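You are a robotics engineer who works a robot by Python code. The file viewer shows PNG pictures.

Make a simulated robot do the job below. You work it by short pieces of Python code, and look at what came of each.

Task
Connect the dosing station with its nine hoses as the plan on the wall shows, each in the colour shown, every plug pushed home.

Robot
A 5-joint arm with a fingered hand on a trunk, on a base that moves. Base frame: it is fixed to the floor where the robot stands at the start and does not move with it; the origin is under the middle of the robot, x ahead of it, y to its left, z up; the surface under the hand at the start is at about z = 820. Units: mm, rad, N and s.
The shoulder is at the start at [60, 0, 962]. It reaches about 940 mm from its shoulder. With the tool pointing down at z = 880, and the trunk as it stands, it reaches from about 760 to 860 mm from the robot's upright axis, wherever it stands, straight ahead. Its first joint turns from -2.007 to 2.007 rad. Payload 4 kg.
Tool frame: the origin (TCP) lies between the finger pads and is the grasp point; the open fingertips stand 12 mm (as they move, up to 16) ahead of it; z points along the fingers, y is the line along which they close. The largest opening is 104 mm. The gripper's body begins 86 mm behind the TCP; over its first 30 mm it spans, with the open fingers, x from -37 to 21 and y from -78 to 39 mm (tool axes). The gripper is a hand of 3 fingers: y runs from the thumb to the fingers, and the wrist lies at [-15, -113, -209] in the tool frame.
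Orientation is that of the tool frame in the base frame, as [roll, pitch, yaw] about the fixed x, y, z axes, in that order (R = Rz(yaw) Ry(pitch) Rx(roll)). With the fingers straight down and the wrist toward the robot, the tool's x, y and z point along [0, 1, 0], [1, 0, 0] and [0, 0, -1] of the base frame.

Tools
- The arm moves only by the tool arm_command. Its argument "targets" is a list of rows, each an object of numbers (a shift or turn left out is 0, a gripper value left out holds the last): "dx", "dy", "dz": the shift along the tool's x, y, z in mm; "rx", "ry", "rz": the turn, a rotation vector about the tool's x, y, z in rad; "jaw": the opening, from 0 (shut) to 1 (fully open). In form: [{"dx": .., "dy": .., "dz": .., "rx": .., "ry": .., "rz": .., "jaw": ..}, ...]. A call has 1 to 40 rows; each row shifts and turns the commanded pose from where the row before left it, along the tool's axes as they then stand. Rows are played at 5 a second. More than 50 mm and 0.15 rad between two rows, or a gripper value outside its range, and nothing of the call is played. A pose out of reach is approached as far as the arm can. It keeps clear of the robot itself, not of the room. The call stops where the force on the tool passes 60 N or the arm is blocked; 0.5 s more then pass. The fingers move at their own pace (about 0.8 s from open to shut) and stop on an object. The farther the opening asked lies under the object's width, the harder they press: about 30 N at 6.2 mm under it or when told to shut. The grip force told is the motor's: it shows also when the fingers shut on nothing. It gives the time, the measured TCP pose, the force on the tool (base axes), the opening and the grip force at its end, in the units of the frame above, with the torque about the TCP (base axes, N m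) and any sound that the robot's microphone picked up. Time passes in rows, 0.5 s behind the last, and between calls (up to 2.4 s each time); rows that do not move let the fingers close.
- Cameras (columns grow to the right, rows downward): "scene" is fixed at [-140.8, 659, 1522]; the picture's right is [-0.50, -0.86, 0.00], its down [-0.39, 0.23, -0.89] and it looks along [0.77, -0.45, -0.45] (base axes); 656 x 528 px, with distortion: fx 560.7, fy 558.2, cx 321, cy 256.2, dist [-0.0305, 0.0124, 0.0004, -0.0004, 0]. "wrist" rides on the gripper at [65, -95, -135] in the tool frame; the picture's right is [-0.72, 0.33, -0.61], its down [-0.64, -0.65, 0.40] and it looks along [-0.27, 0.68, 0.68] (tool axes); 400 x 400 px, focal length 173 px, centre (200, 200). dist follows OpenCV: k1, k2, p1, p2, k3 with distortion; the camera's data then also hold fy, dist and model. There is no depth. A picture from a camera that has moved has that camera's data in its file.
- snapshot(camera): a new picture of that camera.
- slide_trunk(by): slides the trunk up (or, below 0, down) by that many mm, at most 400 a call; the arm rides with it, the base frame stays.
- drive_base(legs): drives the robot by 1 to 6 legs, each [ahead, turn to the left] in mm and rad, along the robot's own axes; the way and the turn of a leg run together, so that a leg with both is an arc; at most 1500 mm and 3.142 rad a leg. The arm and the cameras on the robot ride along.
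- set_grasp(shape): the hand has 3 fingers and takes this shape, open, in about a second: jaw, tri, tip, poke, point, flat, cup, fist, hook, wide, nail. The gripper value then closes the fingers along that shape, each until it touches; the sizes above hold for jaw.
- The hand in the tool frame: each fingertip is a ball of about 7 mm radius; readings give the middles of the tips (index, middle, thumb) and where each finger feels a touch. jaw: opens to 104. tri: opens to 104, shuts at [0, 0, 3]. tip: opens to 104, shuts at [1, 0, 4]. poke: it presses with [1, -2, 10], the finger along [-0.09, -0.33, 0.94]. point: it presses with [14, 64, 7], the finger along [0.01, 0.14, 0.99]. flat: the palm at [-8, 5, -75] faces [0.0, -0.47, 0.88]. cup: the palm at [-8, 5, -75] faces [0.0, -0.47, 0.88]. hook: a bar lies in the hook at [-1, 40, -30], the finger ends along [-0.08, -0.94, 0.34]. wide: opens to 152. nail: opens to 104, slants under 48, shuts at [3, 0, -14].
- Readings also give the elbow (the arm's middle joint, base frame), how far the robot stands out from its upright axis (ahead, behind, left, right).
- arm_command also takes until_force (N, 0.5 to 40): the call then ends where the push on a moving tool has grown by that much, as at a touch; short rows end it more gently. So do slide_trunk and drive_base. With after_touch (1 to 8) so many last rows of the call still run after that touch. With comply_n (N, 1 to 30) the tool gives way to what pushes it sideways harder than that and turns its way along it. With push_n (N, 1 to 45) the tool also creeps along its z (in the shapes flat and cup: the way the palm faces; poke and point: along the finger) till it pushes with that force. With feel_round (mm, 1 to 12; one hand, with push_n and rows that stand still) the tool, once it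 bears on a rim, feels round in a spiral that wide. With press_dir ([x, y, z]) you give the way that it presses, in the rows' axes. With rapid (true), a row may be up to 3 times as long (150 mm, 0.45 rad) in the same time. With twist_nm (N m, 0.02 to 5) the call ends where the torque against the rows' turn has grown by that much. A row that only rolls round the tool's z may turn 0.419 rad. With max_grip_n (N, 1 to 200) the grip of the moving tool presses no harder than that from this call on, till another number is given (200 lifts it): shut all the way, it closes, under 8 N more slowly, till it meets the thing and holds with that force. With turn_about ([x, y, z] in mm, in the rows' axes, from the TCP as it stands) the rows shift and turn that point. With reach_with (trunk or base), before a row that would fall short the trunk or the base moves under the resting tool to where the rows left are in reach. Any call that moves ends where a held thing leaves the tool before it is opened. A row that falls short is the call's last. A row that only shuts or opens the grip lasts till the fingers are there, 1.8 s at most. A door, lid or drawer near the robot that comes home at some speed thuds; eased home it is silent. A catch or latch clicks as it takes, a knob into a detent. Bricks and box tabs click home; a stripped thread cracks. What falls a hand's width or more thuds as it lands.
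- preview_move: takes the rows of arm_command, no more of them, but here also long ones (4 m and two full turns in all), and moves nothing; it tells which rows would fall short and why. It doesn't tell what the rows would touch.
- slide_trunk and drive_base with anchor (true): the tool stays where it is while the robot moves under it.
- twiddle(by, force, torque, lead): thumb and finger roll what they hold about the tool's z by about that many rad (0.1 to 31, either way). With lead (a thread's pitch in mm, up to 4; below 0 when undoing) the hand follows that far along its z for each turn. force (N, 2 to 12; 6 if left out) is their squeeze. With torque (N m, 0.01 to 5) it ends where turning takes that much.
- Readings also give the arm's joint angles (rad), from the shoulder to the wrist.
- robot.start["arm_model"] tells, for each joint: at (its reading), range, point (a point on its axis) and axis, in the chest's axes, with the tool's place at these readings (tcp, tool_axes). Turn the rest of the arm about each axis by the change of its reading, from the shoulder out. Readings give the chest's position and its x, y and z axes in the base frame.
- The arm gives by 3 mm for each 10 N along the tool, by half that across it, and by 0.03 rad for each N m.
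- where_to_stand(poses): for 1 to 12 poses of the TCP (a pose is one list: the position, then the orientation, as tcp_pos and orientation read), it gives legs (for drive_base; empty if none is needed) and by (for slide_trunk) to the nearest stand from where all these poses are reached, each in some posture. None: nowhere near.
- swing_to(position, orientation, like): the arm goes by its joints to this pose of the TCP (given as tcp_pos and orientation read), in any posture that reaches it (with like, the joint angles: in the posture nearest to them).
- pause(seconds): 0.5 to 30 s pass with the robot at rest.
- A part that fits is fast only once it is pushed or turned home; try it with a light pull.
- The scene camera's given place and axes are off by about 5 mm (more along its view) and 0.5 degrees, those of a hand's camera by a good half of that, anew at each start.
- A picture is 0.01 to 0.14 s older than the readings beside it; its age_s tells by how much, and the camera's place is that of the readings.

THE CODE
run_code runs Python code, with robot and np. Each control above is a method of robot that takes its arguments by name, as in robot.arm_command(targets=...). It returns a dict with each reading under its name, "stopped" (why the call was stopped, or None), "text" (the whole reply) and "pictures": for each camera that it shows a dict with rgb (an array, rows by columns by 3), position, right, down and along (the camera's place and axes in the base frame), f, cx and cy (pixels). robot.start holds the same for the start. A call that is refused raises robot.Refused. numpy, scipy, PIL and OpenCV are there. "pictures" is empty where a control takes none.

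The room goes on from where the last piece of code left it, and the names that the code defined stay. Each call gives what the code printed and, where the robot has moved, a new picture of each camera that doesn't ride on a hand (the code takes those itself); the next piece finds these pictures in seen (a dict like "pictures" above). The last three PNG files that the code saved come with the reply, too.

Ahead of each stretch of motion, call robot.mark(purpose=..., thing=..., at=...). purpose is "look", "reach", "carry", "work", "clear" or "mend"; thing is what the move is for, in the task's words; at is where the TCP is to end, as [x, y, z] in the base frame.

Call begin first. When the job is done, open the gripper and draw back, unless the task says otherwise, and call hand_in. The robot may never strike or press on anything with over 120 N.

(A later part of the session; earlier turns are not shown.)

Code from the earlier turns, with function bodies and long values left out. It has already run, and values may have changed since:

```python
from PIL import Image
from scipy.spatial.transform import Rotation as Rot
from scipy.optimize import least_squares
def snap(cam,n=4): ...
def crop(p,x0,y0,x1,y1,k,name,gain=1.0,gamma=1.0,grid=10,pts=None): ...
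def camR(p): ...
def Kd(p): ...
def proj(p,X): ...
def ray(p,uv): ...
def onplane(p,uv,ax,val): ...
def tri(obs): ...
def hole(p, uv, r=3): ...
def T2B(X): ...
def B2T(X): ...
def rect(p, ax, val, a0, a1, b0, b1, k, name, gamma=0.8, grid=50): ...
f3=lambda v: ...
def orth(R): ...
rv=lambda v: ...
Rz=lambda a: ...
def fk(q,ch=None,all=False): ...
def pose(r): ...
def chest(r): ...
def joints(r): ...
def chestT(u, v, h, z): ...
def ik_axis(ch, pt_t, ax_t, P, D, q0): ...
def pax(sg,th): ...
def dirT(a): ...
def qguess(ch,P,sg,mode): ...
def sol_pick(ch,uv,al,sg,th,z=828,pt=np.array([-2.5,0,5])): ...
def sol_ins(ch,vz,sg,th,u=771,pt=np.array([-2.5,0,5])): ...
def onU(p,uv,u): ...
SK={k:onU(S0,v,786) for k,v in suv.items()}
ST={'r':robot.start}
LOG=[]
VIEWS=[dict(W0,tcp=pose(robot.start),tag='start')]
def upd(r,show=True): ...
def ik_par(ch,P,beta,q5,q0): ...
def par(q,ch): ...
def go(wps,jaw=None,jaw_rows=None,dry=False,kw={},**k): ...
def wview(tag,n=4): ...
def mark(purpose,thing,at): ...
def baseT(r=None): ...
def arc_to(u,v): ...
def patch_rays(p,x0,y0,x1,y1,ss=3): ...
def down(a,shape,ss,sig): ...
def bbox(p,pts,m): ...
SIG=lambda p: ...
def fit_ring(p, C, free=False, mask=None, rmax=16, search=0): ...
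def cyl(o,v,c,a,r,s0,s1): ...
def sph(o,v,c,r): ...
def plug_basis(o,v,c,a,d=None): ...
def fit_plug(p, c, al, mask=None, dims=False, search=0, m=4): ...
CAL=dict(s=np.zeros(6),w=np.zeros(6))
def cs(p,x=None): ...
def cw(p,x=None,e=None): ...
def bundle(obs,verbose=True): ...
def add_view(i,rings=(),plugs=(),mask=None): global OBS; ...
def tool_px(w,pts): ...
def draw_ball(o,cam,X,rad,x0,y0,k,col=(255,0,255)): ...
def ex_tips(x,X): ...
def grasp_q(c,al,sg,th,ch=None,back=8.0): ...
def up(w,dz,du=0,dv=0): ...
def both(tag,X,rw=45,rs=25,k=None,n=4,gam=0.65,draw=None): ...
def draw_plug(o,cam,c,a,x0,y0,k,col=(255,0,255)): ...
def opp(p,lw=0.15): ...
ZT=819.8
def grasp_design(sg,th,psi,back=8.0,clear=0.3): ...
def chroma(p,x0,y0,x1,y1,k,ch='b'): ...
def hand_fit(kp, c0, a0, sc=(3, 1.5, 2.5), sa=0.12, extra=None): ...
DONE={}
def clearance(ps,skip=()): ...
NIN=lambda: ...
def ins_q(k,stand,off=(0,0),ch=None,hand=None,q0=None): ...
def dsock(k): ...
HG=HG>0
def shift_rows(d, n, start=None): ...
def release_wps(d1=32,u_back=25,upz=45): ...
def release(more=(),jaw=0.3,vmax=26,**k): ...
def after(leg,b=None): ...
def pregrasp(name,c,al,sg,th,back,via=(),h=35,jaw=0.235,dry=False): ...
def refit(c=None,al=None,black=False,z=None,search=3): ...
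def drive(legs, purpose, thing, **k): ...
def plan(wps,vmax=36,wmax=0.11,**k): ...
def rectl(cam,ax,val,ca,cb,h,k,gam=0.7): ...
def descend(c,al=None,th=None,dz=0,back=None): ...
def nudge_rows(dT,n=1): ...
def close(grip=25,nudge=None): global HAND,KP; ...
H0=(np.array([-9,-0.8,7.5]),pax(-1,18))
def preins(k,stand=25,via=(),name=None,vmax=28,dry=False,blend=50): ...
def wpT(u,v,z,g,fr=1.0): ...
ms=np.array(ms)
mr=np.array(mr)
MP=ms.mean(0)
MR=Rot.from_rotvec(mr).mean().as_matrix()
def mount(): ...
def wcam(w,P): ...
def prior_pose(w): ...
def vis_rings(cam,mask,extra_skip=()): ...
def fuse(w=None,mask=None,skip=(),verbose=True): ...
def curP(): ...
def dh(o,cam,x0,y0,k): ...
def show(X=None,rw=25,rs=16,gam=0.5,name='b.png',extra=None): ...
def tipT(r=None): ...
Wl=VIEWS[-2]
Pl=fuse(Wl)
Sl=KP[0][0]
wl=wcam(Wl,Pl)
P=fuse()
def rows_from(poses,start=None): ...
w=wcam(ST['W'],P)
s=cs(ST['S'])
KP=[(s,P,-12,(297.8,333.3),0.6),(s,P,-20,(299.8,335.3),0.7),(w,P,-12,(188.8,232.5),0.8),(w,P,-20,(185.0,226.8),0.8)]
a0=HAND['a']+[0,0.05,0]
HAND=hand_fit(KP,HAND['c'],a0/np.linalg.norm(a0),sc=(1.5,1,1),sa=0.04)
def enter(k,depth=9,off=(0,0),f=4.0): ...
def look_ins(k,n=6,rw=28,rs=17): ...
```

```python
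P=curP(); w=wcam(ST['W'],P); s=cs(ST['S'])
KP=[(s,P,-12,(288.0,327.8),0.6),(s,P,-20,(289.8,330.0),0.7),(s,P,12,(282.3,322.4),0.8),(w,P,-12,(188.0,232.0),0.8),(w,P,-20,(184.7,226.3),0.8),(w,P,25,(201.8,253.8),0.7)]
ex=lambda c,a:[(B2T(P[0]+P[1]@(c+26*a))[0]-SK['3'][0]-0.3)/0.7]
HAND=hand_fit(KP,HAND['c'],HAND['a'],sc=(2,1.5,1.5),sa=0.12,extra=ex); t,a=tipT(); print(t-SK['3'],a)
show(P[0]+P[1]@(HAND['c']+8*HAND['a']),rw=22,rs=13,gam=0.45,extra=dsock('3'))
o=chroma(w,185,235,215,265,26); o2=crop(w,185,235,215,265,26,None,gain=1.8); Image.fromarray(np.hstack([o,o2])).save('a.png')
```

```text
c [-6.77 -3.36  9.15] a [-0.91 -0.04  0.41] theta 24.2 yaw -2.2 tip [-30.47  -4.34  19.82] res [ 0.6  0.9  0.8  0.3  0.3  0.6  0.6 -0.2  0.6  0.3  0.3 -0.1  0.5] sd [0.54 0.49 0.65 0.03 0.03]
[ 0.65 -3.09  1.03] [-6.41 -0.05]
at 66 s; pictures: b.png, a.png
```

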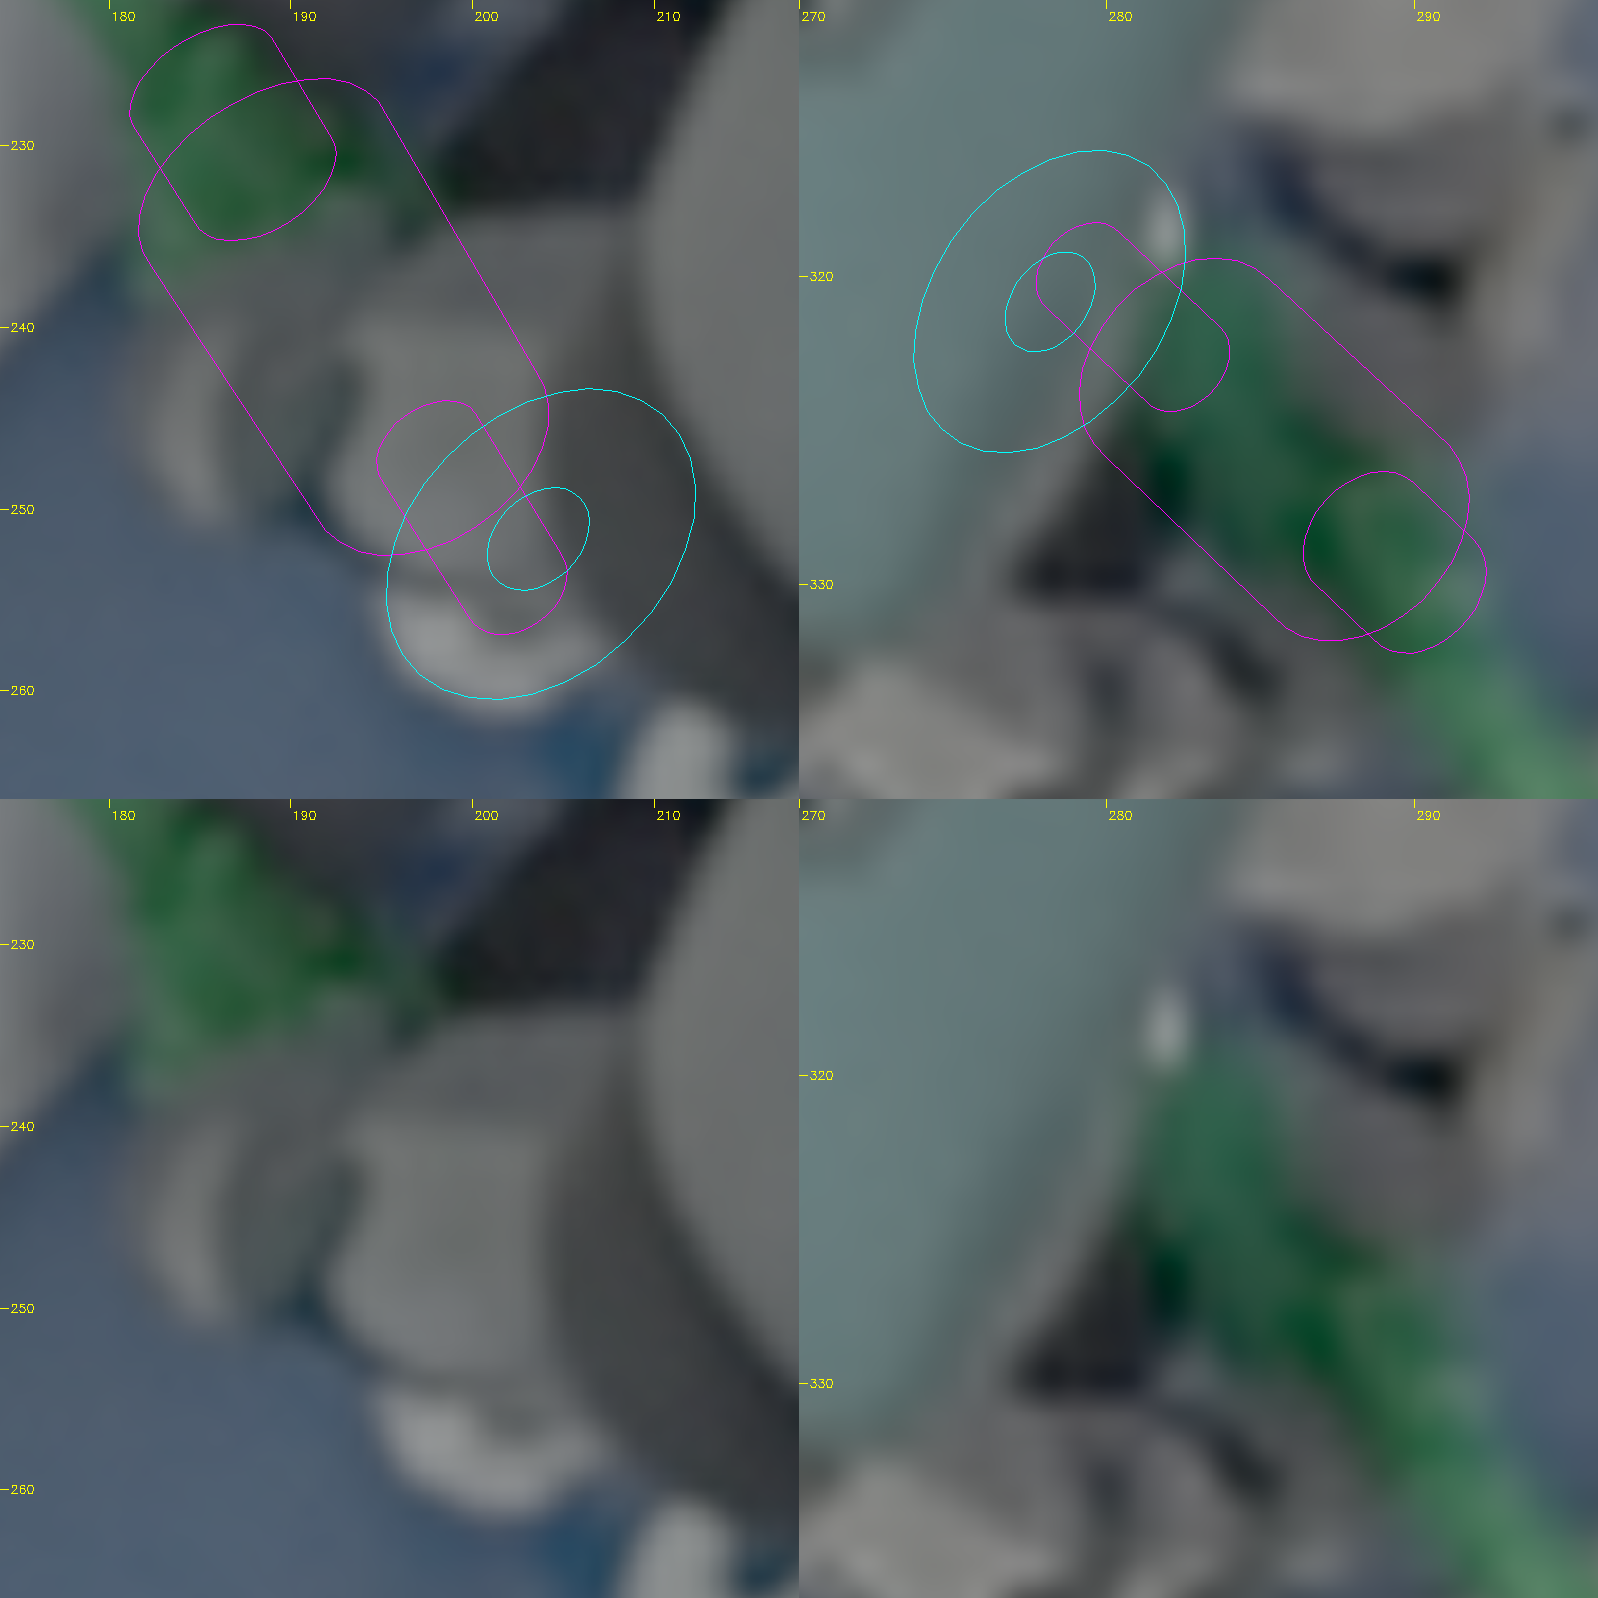

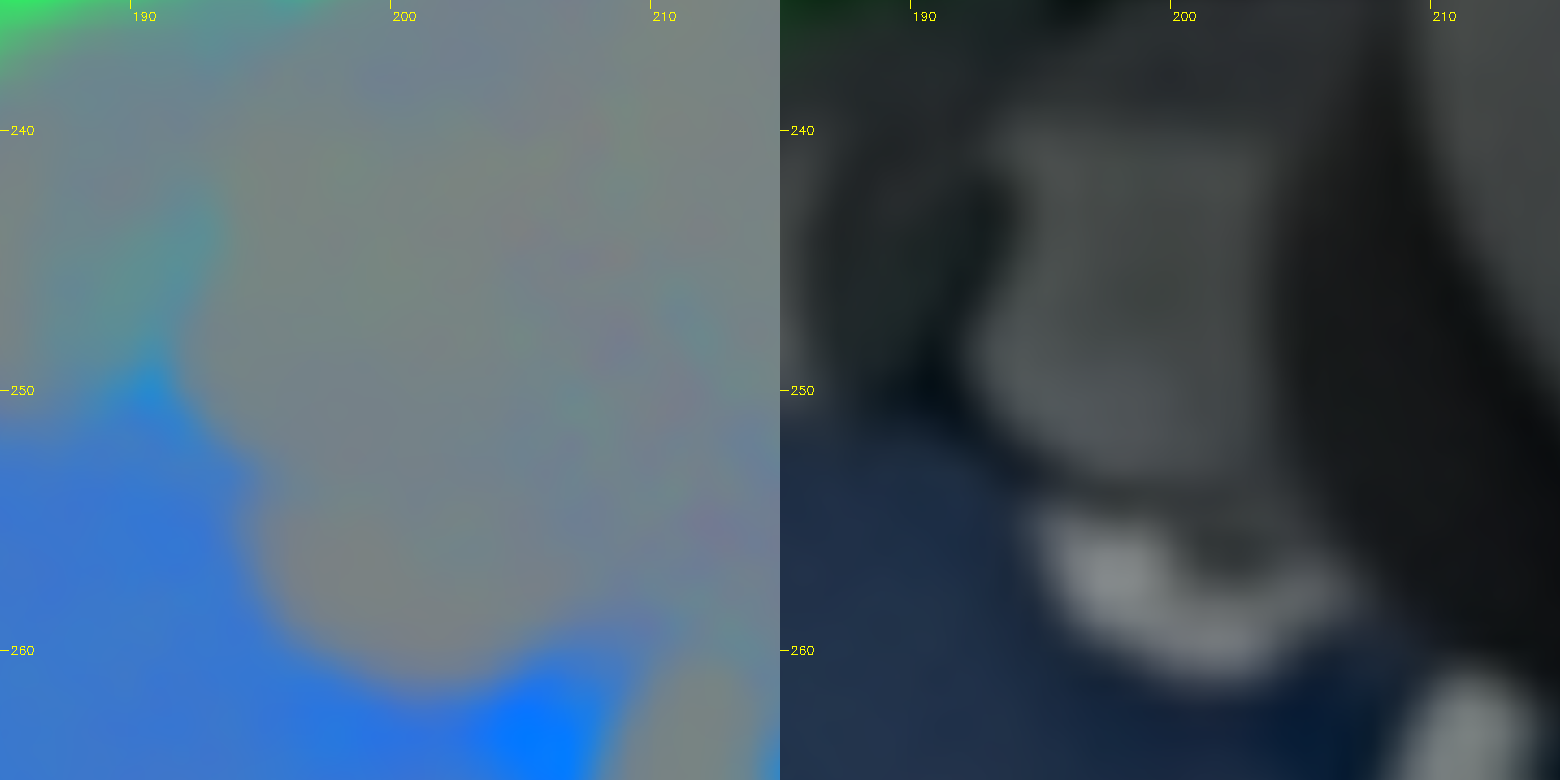

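```python
KP=KP[:5]
def contacts(r,sg=-1):
    T=np.array(r['fingertips']); 
    def f(c,a):
        out=[]
        for t,rad in((T[1],12.2),(T[2],12.2)) if sg<0 else ((T[0],12.2),(T[2],12.2)):
            d=t-c; d=d-(d@a)*a; out.append((np.linalg.norm(d)-rad)/0.8)
        return out
    return f
HAND=hand_fit(KP,np.array([-8.35,-1.45,9.2]),pax(-1,20.7),sc=(2,2,2),sa=0.15,extra=contacts(ST['r'])); t,a=tipT(); print(t-SK['3'],a)
show(P[0]+P[1]@(HAND['c']+8*HAND['a']),rw=22,rs=13,gam=0.45,extra=dsock('3'))
o=chroma(s,270,310,300,340,26); s_prev=None
Image.fromarray(o).save('a.png')
for r in LOG[-4:]: print(r['fingertips'],r.get('touch'))
```

```text
c [-7.67 -2.57  9.25] a [-0.94 -0.03  0.35] theta 20.4 yaw -1.5 tip [-32.03  -3.28  18.31] res [ 0.1  1.2  0.6  0.7 -0.7  0.4  0.8 -0.1  0.3  0.5  0.5 -0.4] sd [0.79 0.57 0.93 0.05 0.06]
[ 1.64 -1.13  2.05] [-3.69  2.73]
[[7.6, 10.7, 3.6], [-11.3, 9.7, 4.0], [-1.1, -12.9, 2.2]] [[5.5, 6.3, 3.3], [-9.8, 5.4, 6.7], [-0.8, -7.2, 4.5]]
[[7.6, 10.7, 3.6], [-10.5, 10.2, 4.5], [-1.5, -13.0, 3.5]] [[5.5, 7.0, 5.2], [-10.3, 6.0, 6.4], [-1.9, -8.4, 4.2]]
[[8.5, 8.7, 3.6], [-10.5, 10.2, 4.5], [-1.3, -12.7, 3.4]] [[5.8, 6.3, 5.2], [-10.3, 6.4, 5.4], [-0.4, -8.7, 4.0]]
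[[7.4, 9.3, 3.8], [-11.6, 8.4, 4.2], [-0.9, -13.5, 2.5]] [[6.1, 6.0, 6.0], [-10.8, 4.7, 5.4], [-0.9, -7.7, 4.3]]
at 66 s; pictures: b.png, a.png
```

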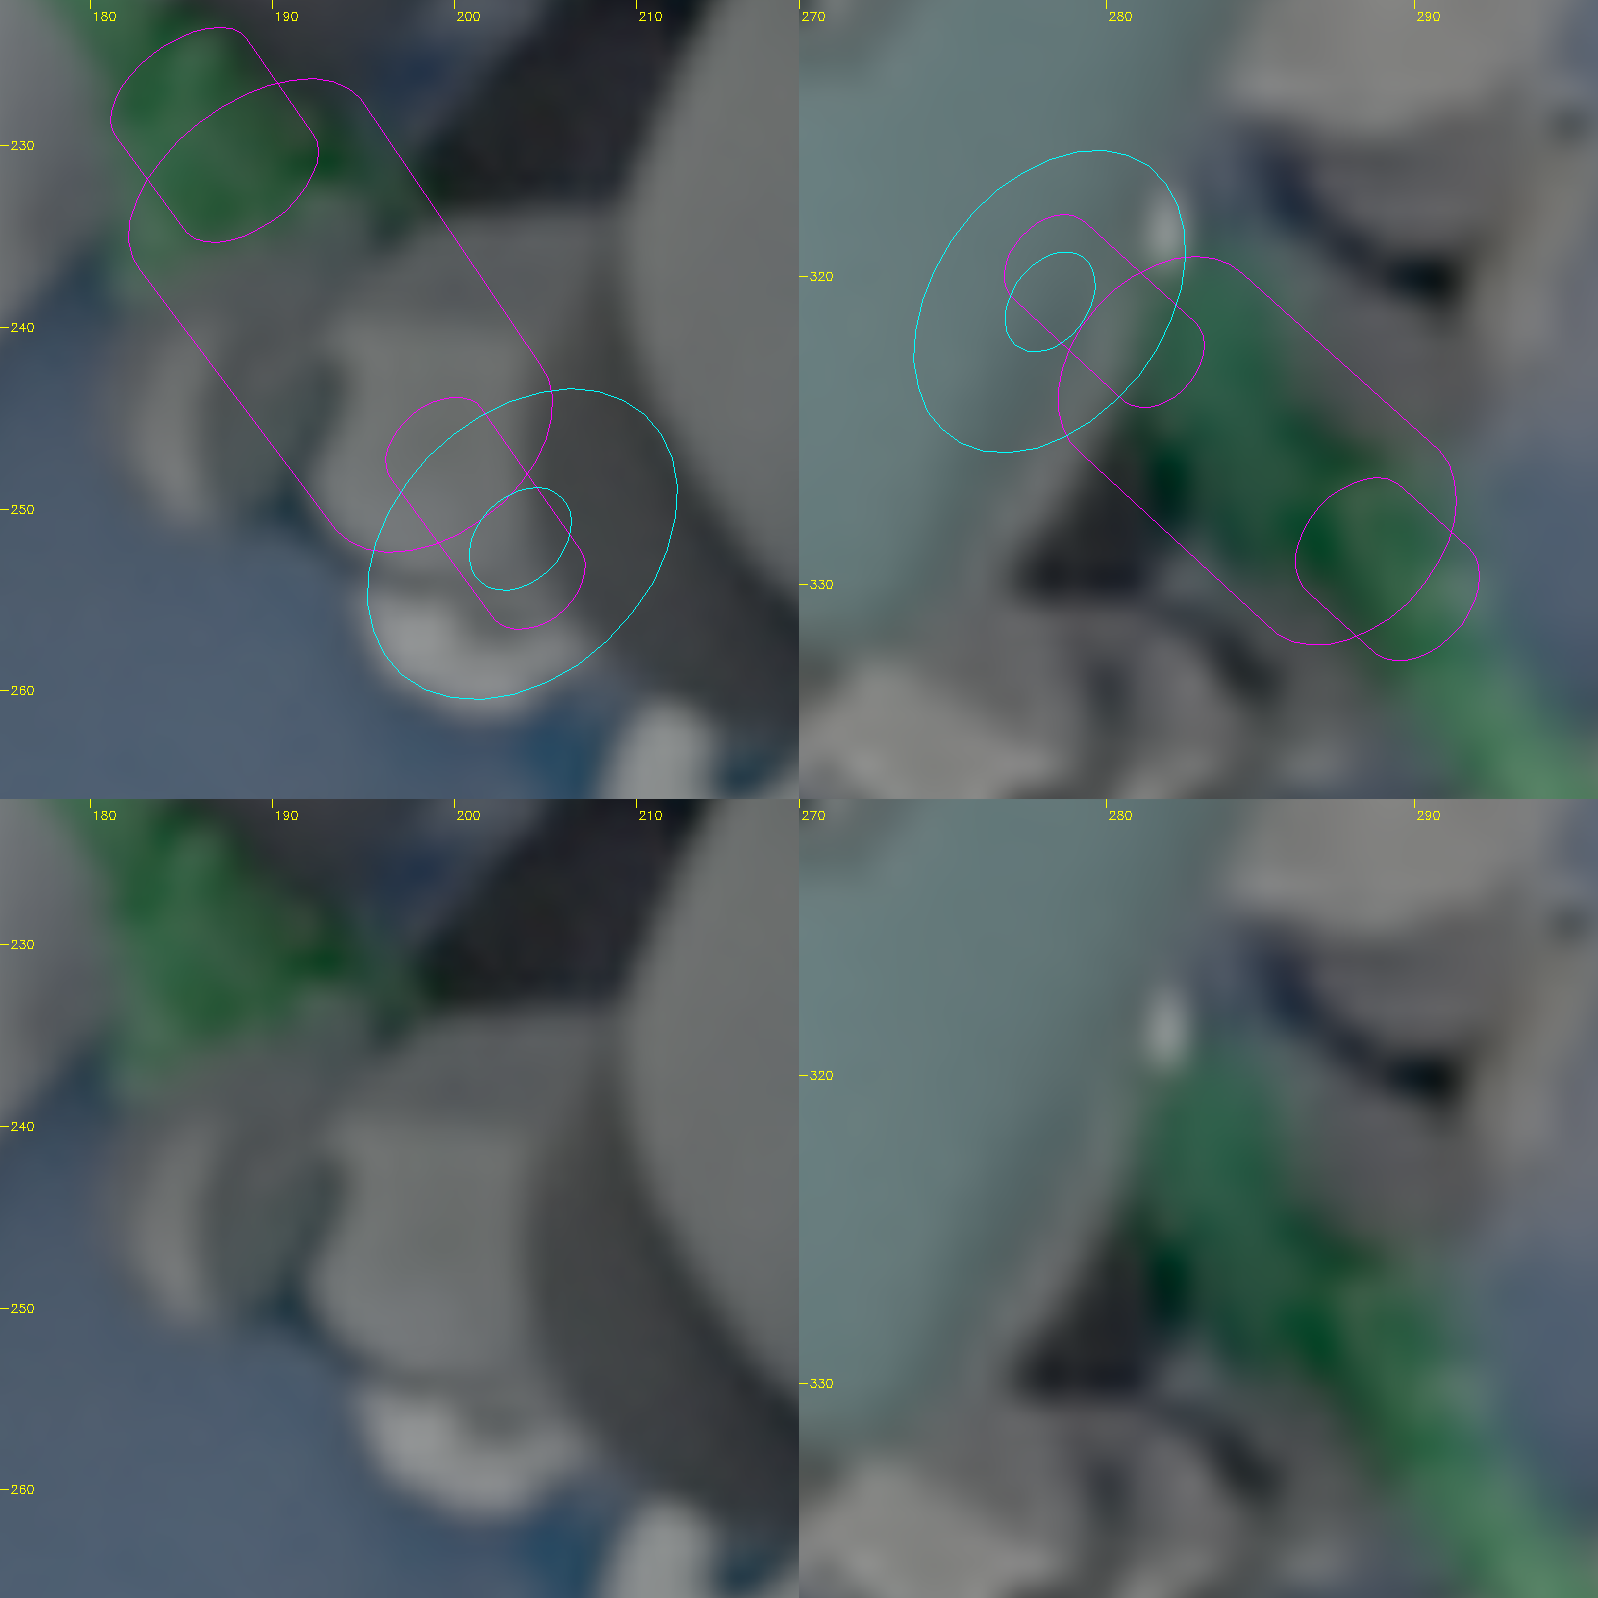

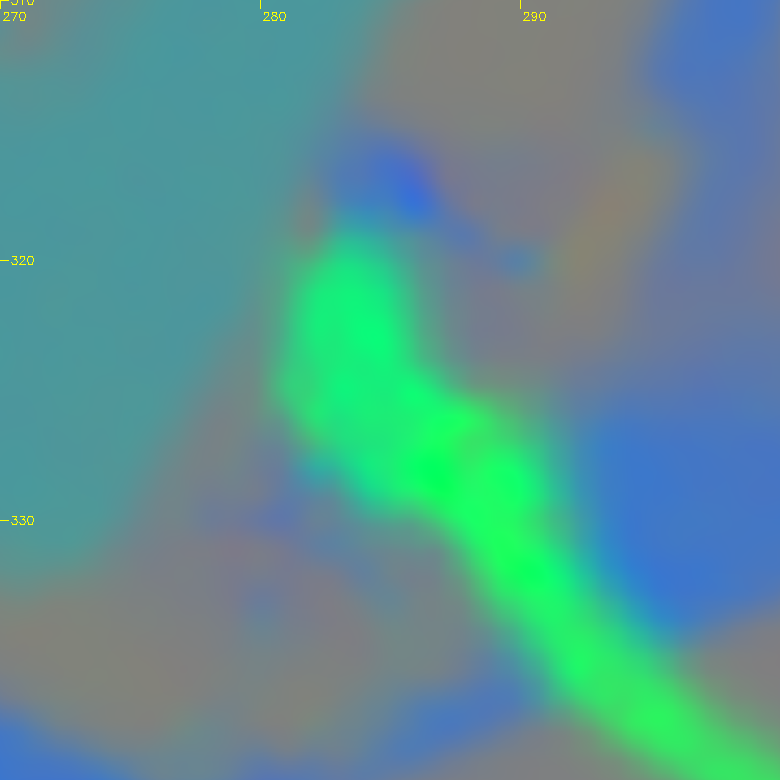

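```python
def reenter(k,off=(0,0),back=3,depth=9,f=4.0):
    ch=chest(ST['r']); g0=par(joints(ST['r']),ch); g0=g0-np.r_[NIN()*(back+1.5),0,0]
    g1=par(ins_q(k,back,off),ch); g2=par(ins_q(k,-depth,off),ch)
    mark('mend','aim the plug anew at '+k,g1[:3]); go([g0,g1],vmax=3,wmax=0.03,blend=1,ease=1)
    mark('work','push the plug into '+k,g2[:3])
    r=go([g2],vmax=2.5,wmax=0.04,ease=1,kw=dict(until_force=f)); t,a=tipT(); print('tip-socket',t-SK[k],a); return r
r=reenter('3',off=(0.4,0))
look_ins('3',rw=22,rs=13)
```

```text
5 rows max 2.6 0.029 every row is in reach
t 67.2 stop None tcpT [729.83 126.43 883.9 ] F_T [-0.38  0.16  0.5 ] Tq [-0.04  0.02 -0.01] w 3.7 gf 17.6 tips [[5.2, 8.1, 4.4], [-10.5, 9.3, 5.4], [-2.2, -13.7, 3.1]] q [ 1.21  0.85  1.2   0.82 -1.66] base [57.35 12.88] 77.3 cz 1050.8 {'touch': [[4.5, 5.6, 5.1], [-8.5, 5.8, 6.2], [-2.0, -8.9, 5.4]], "joints allow a turn about the tool's z of": [0.349, 0.0]}
  err [ 0.95 -1.82  0.02] [-0.4 -1.2 -1.2]
7 rows max 2.1 0.002 every row is in reach
t 68.5 stop stopped in row 4: the force on the tool changed by as much as was asked; the commanded pose now lies on the row's line, as far along as the tool got tcpT [734.08 127.09 887.9 ] F_T [-0.77 -0.39 -0.8 ] Tq [-0.   -0.01  0.02] w 2.2 gf 21.2 tips [[1.9, 8.6, 3.5], [-11.3, 7.4, 3.8], [2.1, -13.4, 3.0]] q [ 1.21  0.86  1.17  0.84 -1.66] base [57.35 12.88] 77.3 cz 1050.8 {'touch': [[0.9, 6.1, 5.4], [-8.3, 4.5, 8.1], [-1.2, -9.6, 4.4]], "joints allow a turn about the tool's z of": [0.349, 0.0], 'stopped in row 4': "the force on the tool changed by as much as was asked; the commanded pose now lies on the row's line, as far along as the tool got"}
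  err [-6.8  -1.1   4.03] [-0.6 -1.6  1.4]
tip-socket [ 2.22 -0.7   4.08] [-0.24  0.08]
fuse ['WC', 'KITCHEN', 'SINKS', '1', '4', 'C'] shift [-0.06  0.61 -1.59] res [-0.   0.   0.1 -0.   0.1  0.1 -0.2 -0.1  0.1 -0.   0.  -0. ] vs reading [-1.07  0.78 -2.47]
tip-socket [1.14 0.05 1.59] [-0.31  0.06]
at 69 s; pictures: scene, a.png, b.png
```

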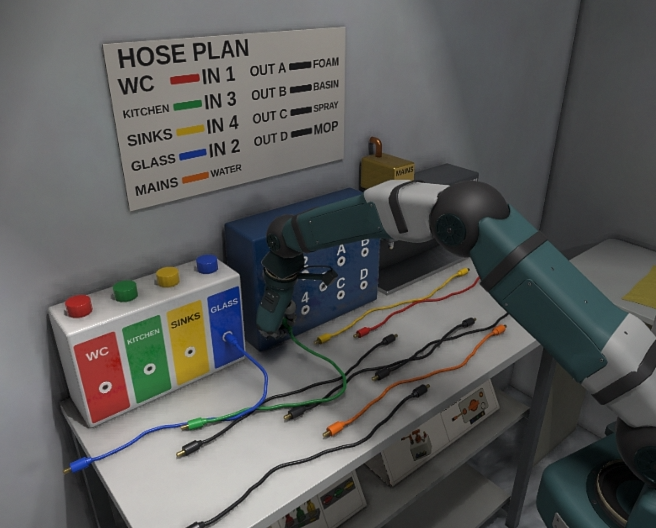

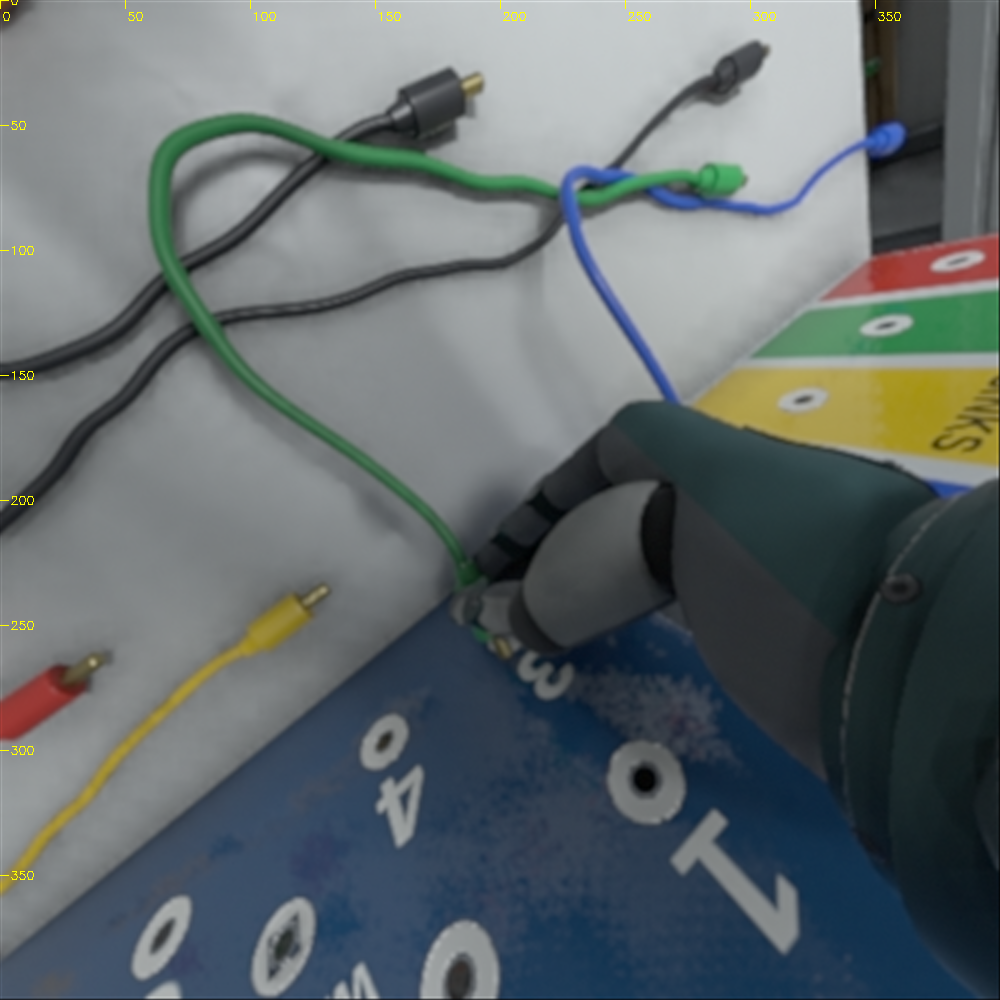

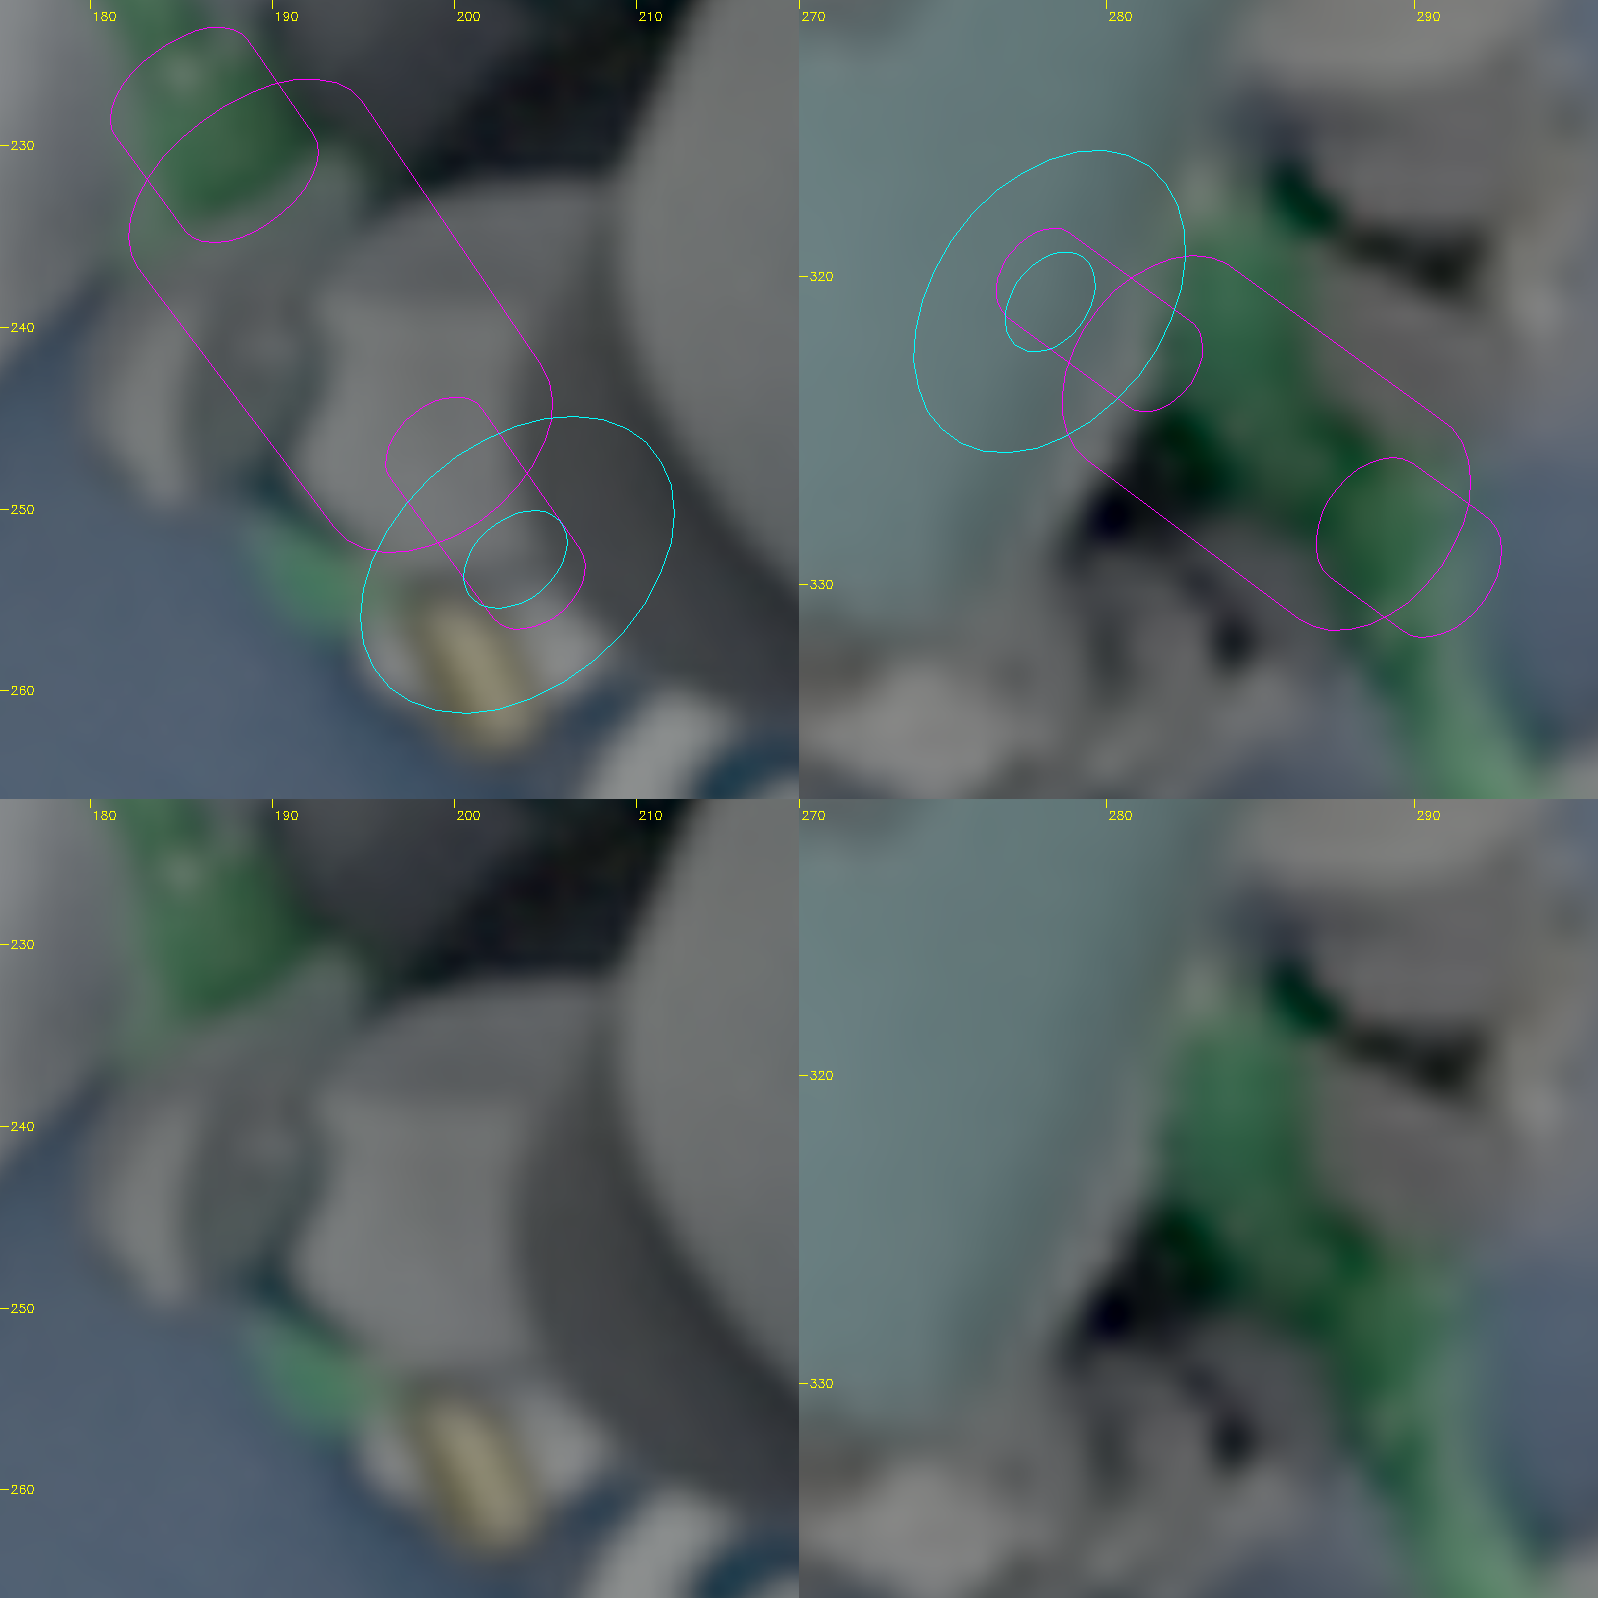

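```python
P=curP(); w=wcam(ST['W'],P); s=cs(ST['S'])
KP=[(s,P,-12,(287.3,326.5),0.7),(s,P,-20,(289.3,329.8),0.7),(s,P,12,(284.3,320),1.0),(w,P,-12,(187.5,231.5),1.0),(w,P,-20,(185.3,225.3),0.8),(w,P,25,(202.2,261.0),0.4),(w,P,18,(199.8,256),0.6)]
HAND=hand_fit(KP,HAND['c'],HAND['a'],sc=(3,3,3),sa=0.3); t,a=tipT(); print(t-SK['3'],a)
show(P[0]+P[1]@(HAND['c']+5*HAND['a']),rw=25,rs=14,gam=0.45,extra=dsock('3'))
ch=chest(ST['r']); q=ins_q('3',-14); print(q,clearance([fk(q,ch)]))
```

```text
c [-7.83 -6.1   8.39] a [-0.91 -0.31  0.28] theta 16.2 yaw -18.1 tip [-31.46 -14.18  15.63] res [ 1.7  1.8  1.2  0.8 -0.7 -0.   1.5  0.8  0.8  0.5 -0.1  0.1 -0.1 -0.3] sd [1.01 0.68 0.95 0.03 0.03]
[-0.08 -7.32  9.98] [-11.82  12.48]
[ 1.21  1.12  0.68  1.3  -1.85] {'can': (9.4, 13), 'dos': (-15.8, 14)}
at 69 s; pictures: b.png
```

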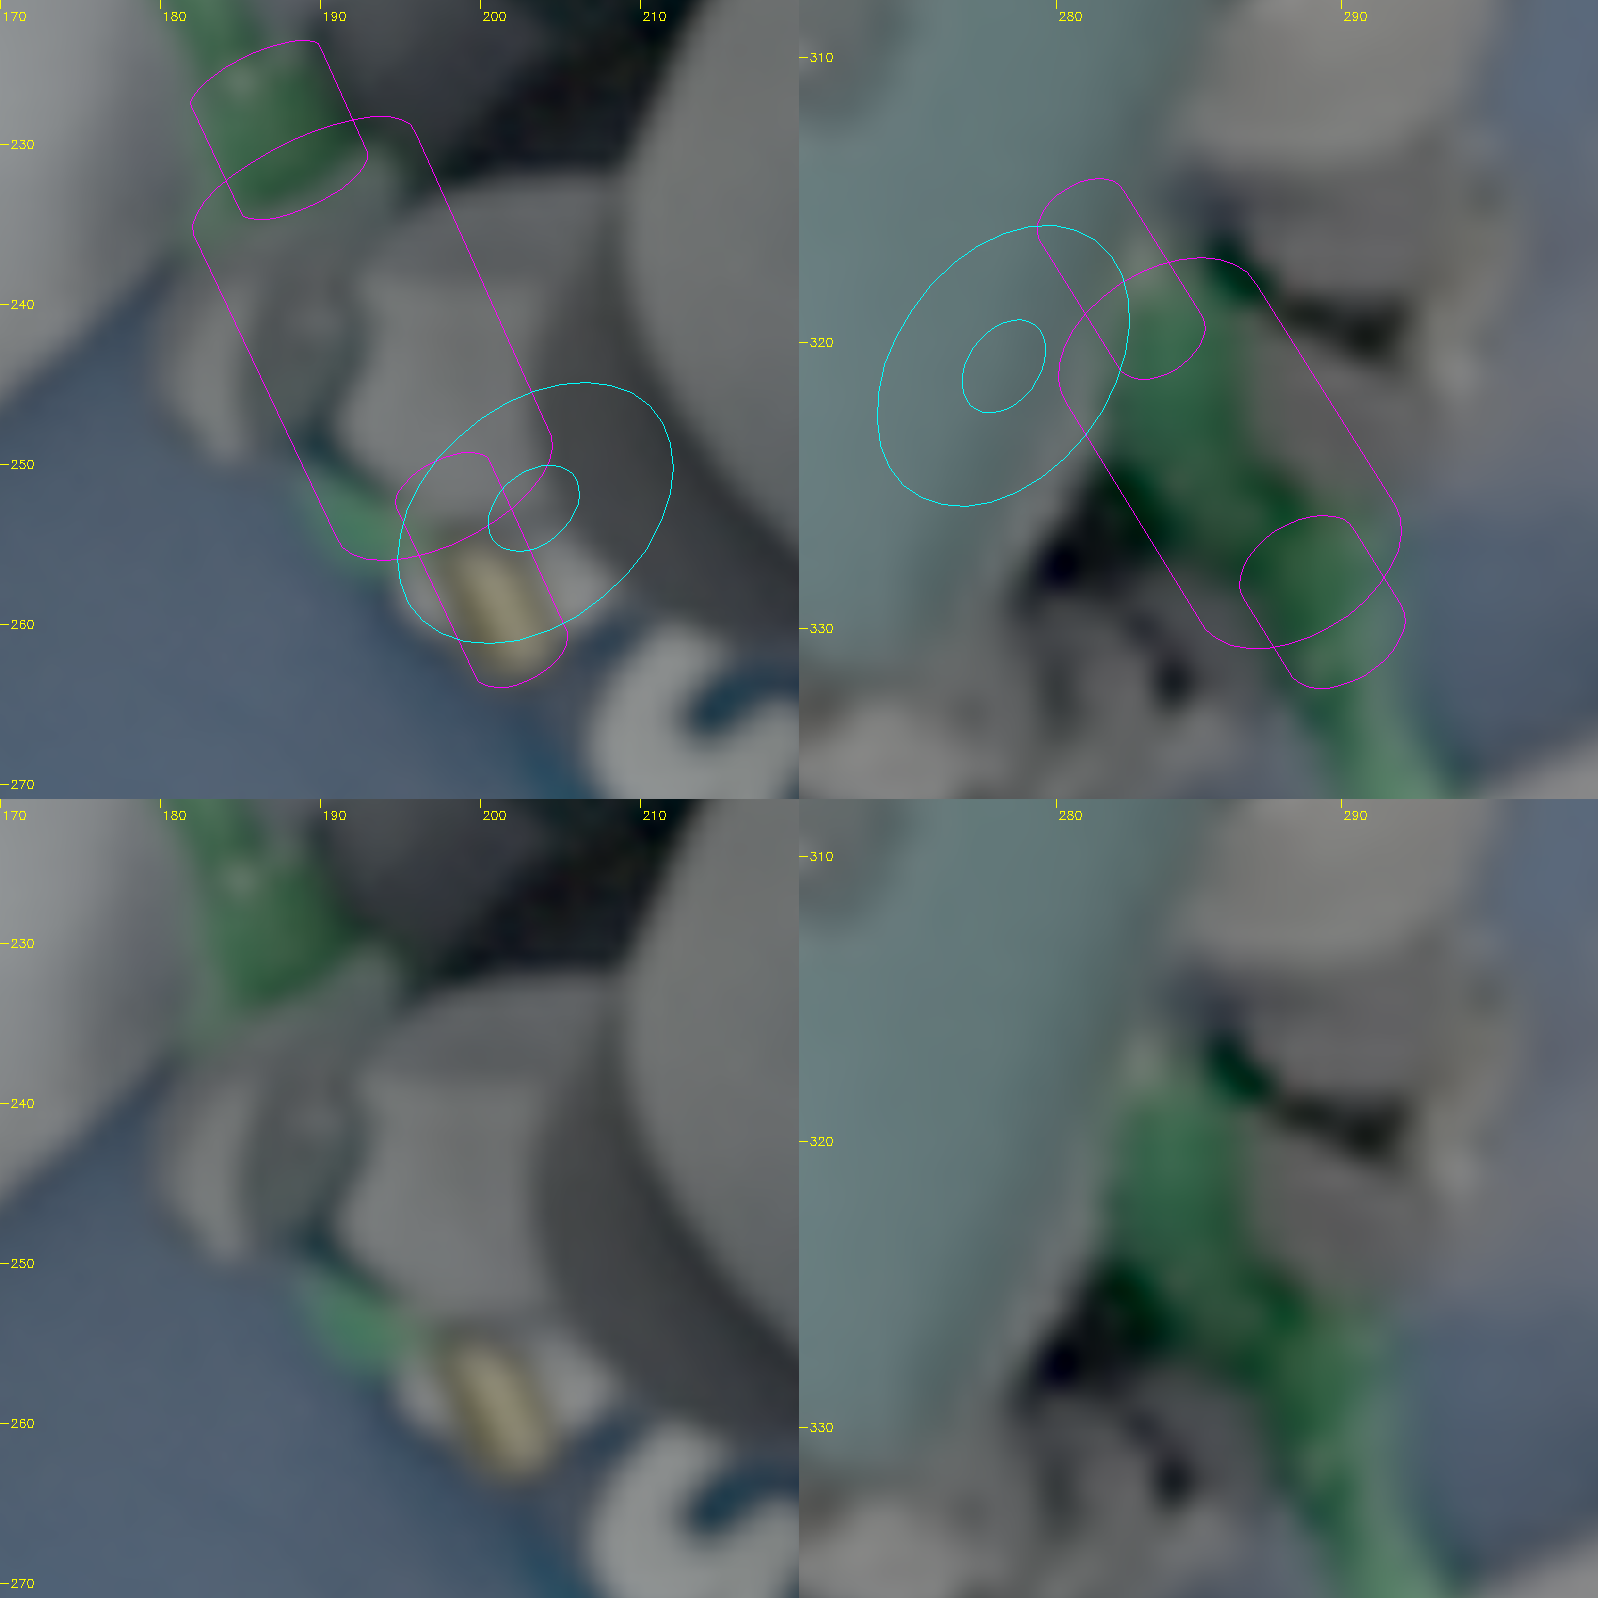

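```python
ch=chest(ST['r']); tips=np.array(ST['r']['fingertips'])
for al in (-94,-98,-102,-106):
    Pp=T2B([652,-122,ZT+8]); q,e=ik_axis(ch,HAND['c'],HAND['a'],Pp,dirT(al),qguess(ch,Pp,-1,'pick')); p,R=fk(q,ch)
    print(al,q,round(e,3),'psi',np.degrees(np.arcsin(R[2,1])).round(1),'tips z',(p+tips@R.T)[:,2])
```

```text
-94 [ 1.63  0.93  1.19  0.85 -0.64] 0.0 psi -29.1 tips z [823.94 825.58 835.03]
-98 [ 1.63  0.88  1.29  0.73 -0.57] 0.0 psi -25.0 tips z [824.72 826.68 834.42]
-102 [ 1.64  0.77  1.53  0.4  -0.5 ] 0.0 psi -14.0 tips z [826.87 829.61 832.61]
-106 [ 1.65  0.99  2.05 -1.55 -0.43] 3.347 psi 50.2 tips z [837.47 841.85 820.74]
at 69 s; pictures: none, as the robot has not moved
```

```python
for al,th in((-88,18),(-86,19),(-85,20)): print(grasp_q([655,-125,ZT+8],al,-1,th,ch,8.5))
q,e,psi,ct,ang=grasp_q([655,-125,ZT+8],-86.5,-1,19,ch,8.5); gd=par(q,ch); g0=par(joints(ST['r']),ch); print(psi)
wps=[up(g0,8,-30),wpT(678,10,905,gd,0.45),up(gd,45,3,8),up(gd,14)]
qs,ps=plan(wps,vmax=24); print(clearance(ps))
mark('mend','green hose, right plug: lay it down to grip anew',gd[:3])
r=go(wps,vmax=24)
r=go([up(gd,1.5)],vmax=4,ease=1,kw=dict(until_force=2.0))
both('lay',gd[:3],n=2)
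```

```text
(array([ 1.65,  0.66,  1.88, -0.24, -0.43]), np.float64(4.804898164369854e-13), np.float64(7.493075956585381), array([-5.72,  0.  , 10.15]), array([17.27, 39.62, 11.08]))
(array([ 1.65,  0.67,  1.86, -0.18, -0.47]), np.float64(3.068842802291563e-13), np.float64(4.925534942493871), array([-5.86,  0.  ,  9.33]), array([10.39, 32.82,  9.9 ]))
(array([ 1.65,  0.67,  1.87, -0.19, -0.49]), np.float64(1.6016671607913906e-11), np.float64(5.0790216694178465), array([-5.68,  0.  ,  9.47]), array([10.44, 34.17, 10.01]))
6.237987439324121
{'dos': (20.4, 1)}
19 rows max 19.8 0.122 every row is in reach
t 69.6 stop stopped in row 3: the held thing left the tool; the commanded pose is now the measured one tcpT [724.06 125.71 888.7 ] F_T [ 0.67  0.4  -0.3 ] Tq [-0.04 -0.01  0.  ] w 0.3 gf 19.0 tips [[6.4, 2.7, 3.2], [-9.4, 2.5, 1.9], [-1.2, -4.6, 0.6]] q [ 1.21  0.82  1.24  0.81 -1.66] base [57.36 12.98] 77.3 cz 1050.6 {"joints allow a turn about the tool's z of": [0.349, 0.0], 'stopped in row 3': 'the held thing left the tool; the commanded pose is now the measured one'}
  err [ 70.38 242.19  39.53] [-614.9  555.3 1457.7]
Traceback (most recent call last):
  File "code49", line 8, in <module>
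    r=go([up(gd,1.5)],vmax=4,ease=1,kw=dict(until_force=2.0))
  File "code8", line 54, in go
    pv=robot.preview_move(targets=rows)['text'].split('\n')[0]
       ~~~~~~~~~~~~~~~~~~^^^^^^^^^^^^^^
Refused: the rows must be a list of 1 to 40 entries
at 70 s; pictures: scene
```

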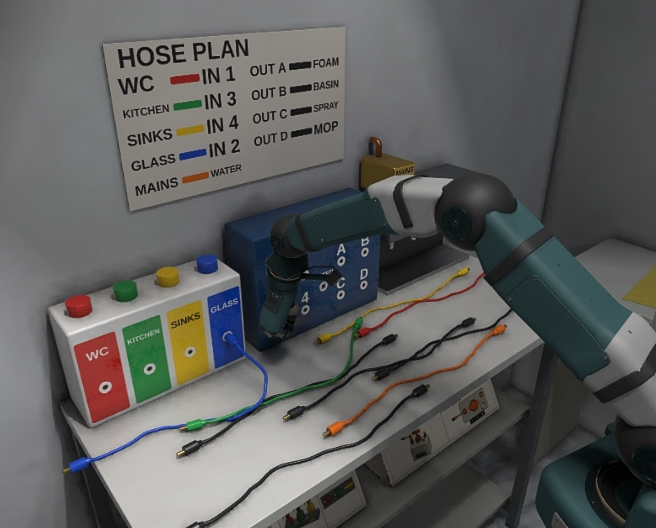

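```python
both('fell',T2B([700,-30,828]),rw=70,rs=40,n=4); fuse()
rect(cs(ST['S']),2,826,-200,600,420,800,2.3,'c.png')
```

```text
fuse ['WC', 'KITCHEN', 'SINKS', '1', '4', 'WATER', 'C'] shift [-0.59  1.42 -1.31] res [ 0.   0.1  0.1 -0.   0.1 -0.  -0.1 -0.   0.1 -0.1 -0.  -0.1 -0.   0. ] vs reading [-1.24  0.94 -0.57]
at 70 s; pictures: b.png, a.png, c.png
```

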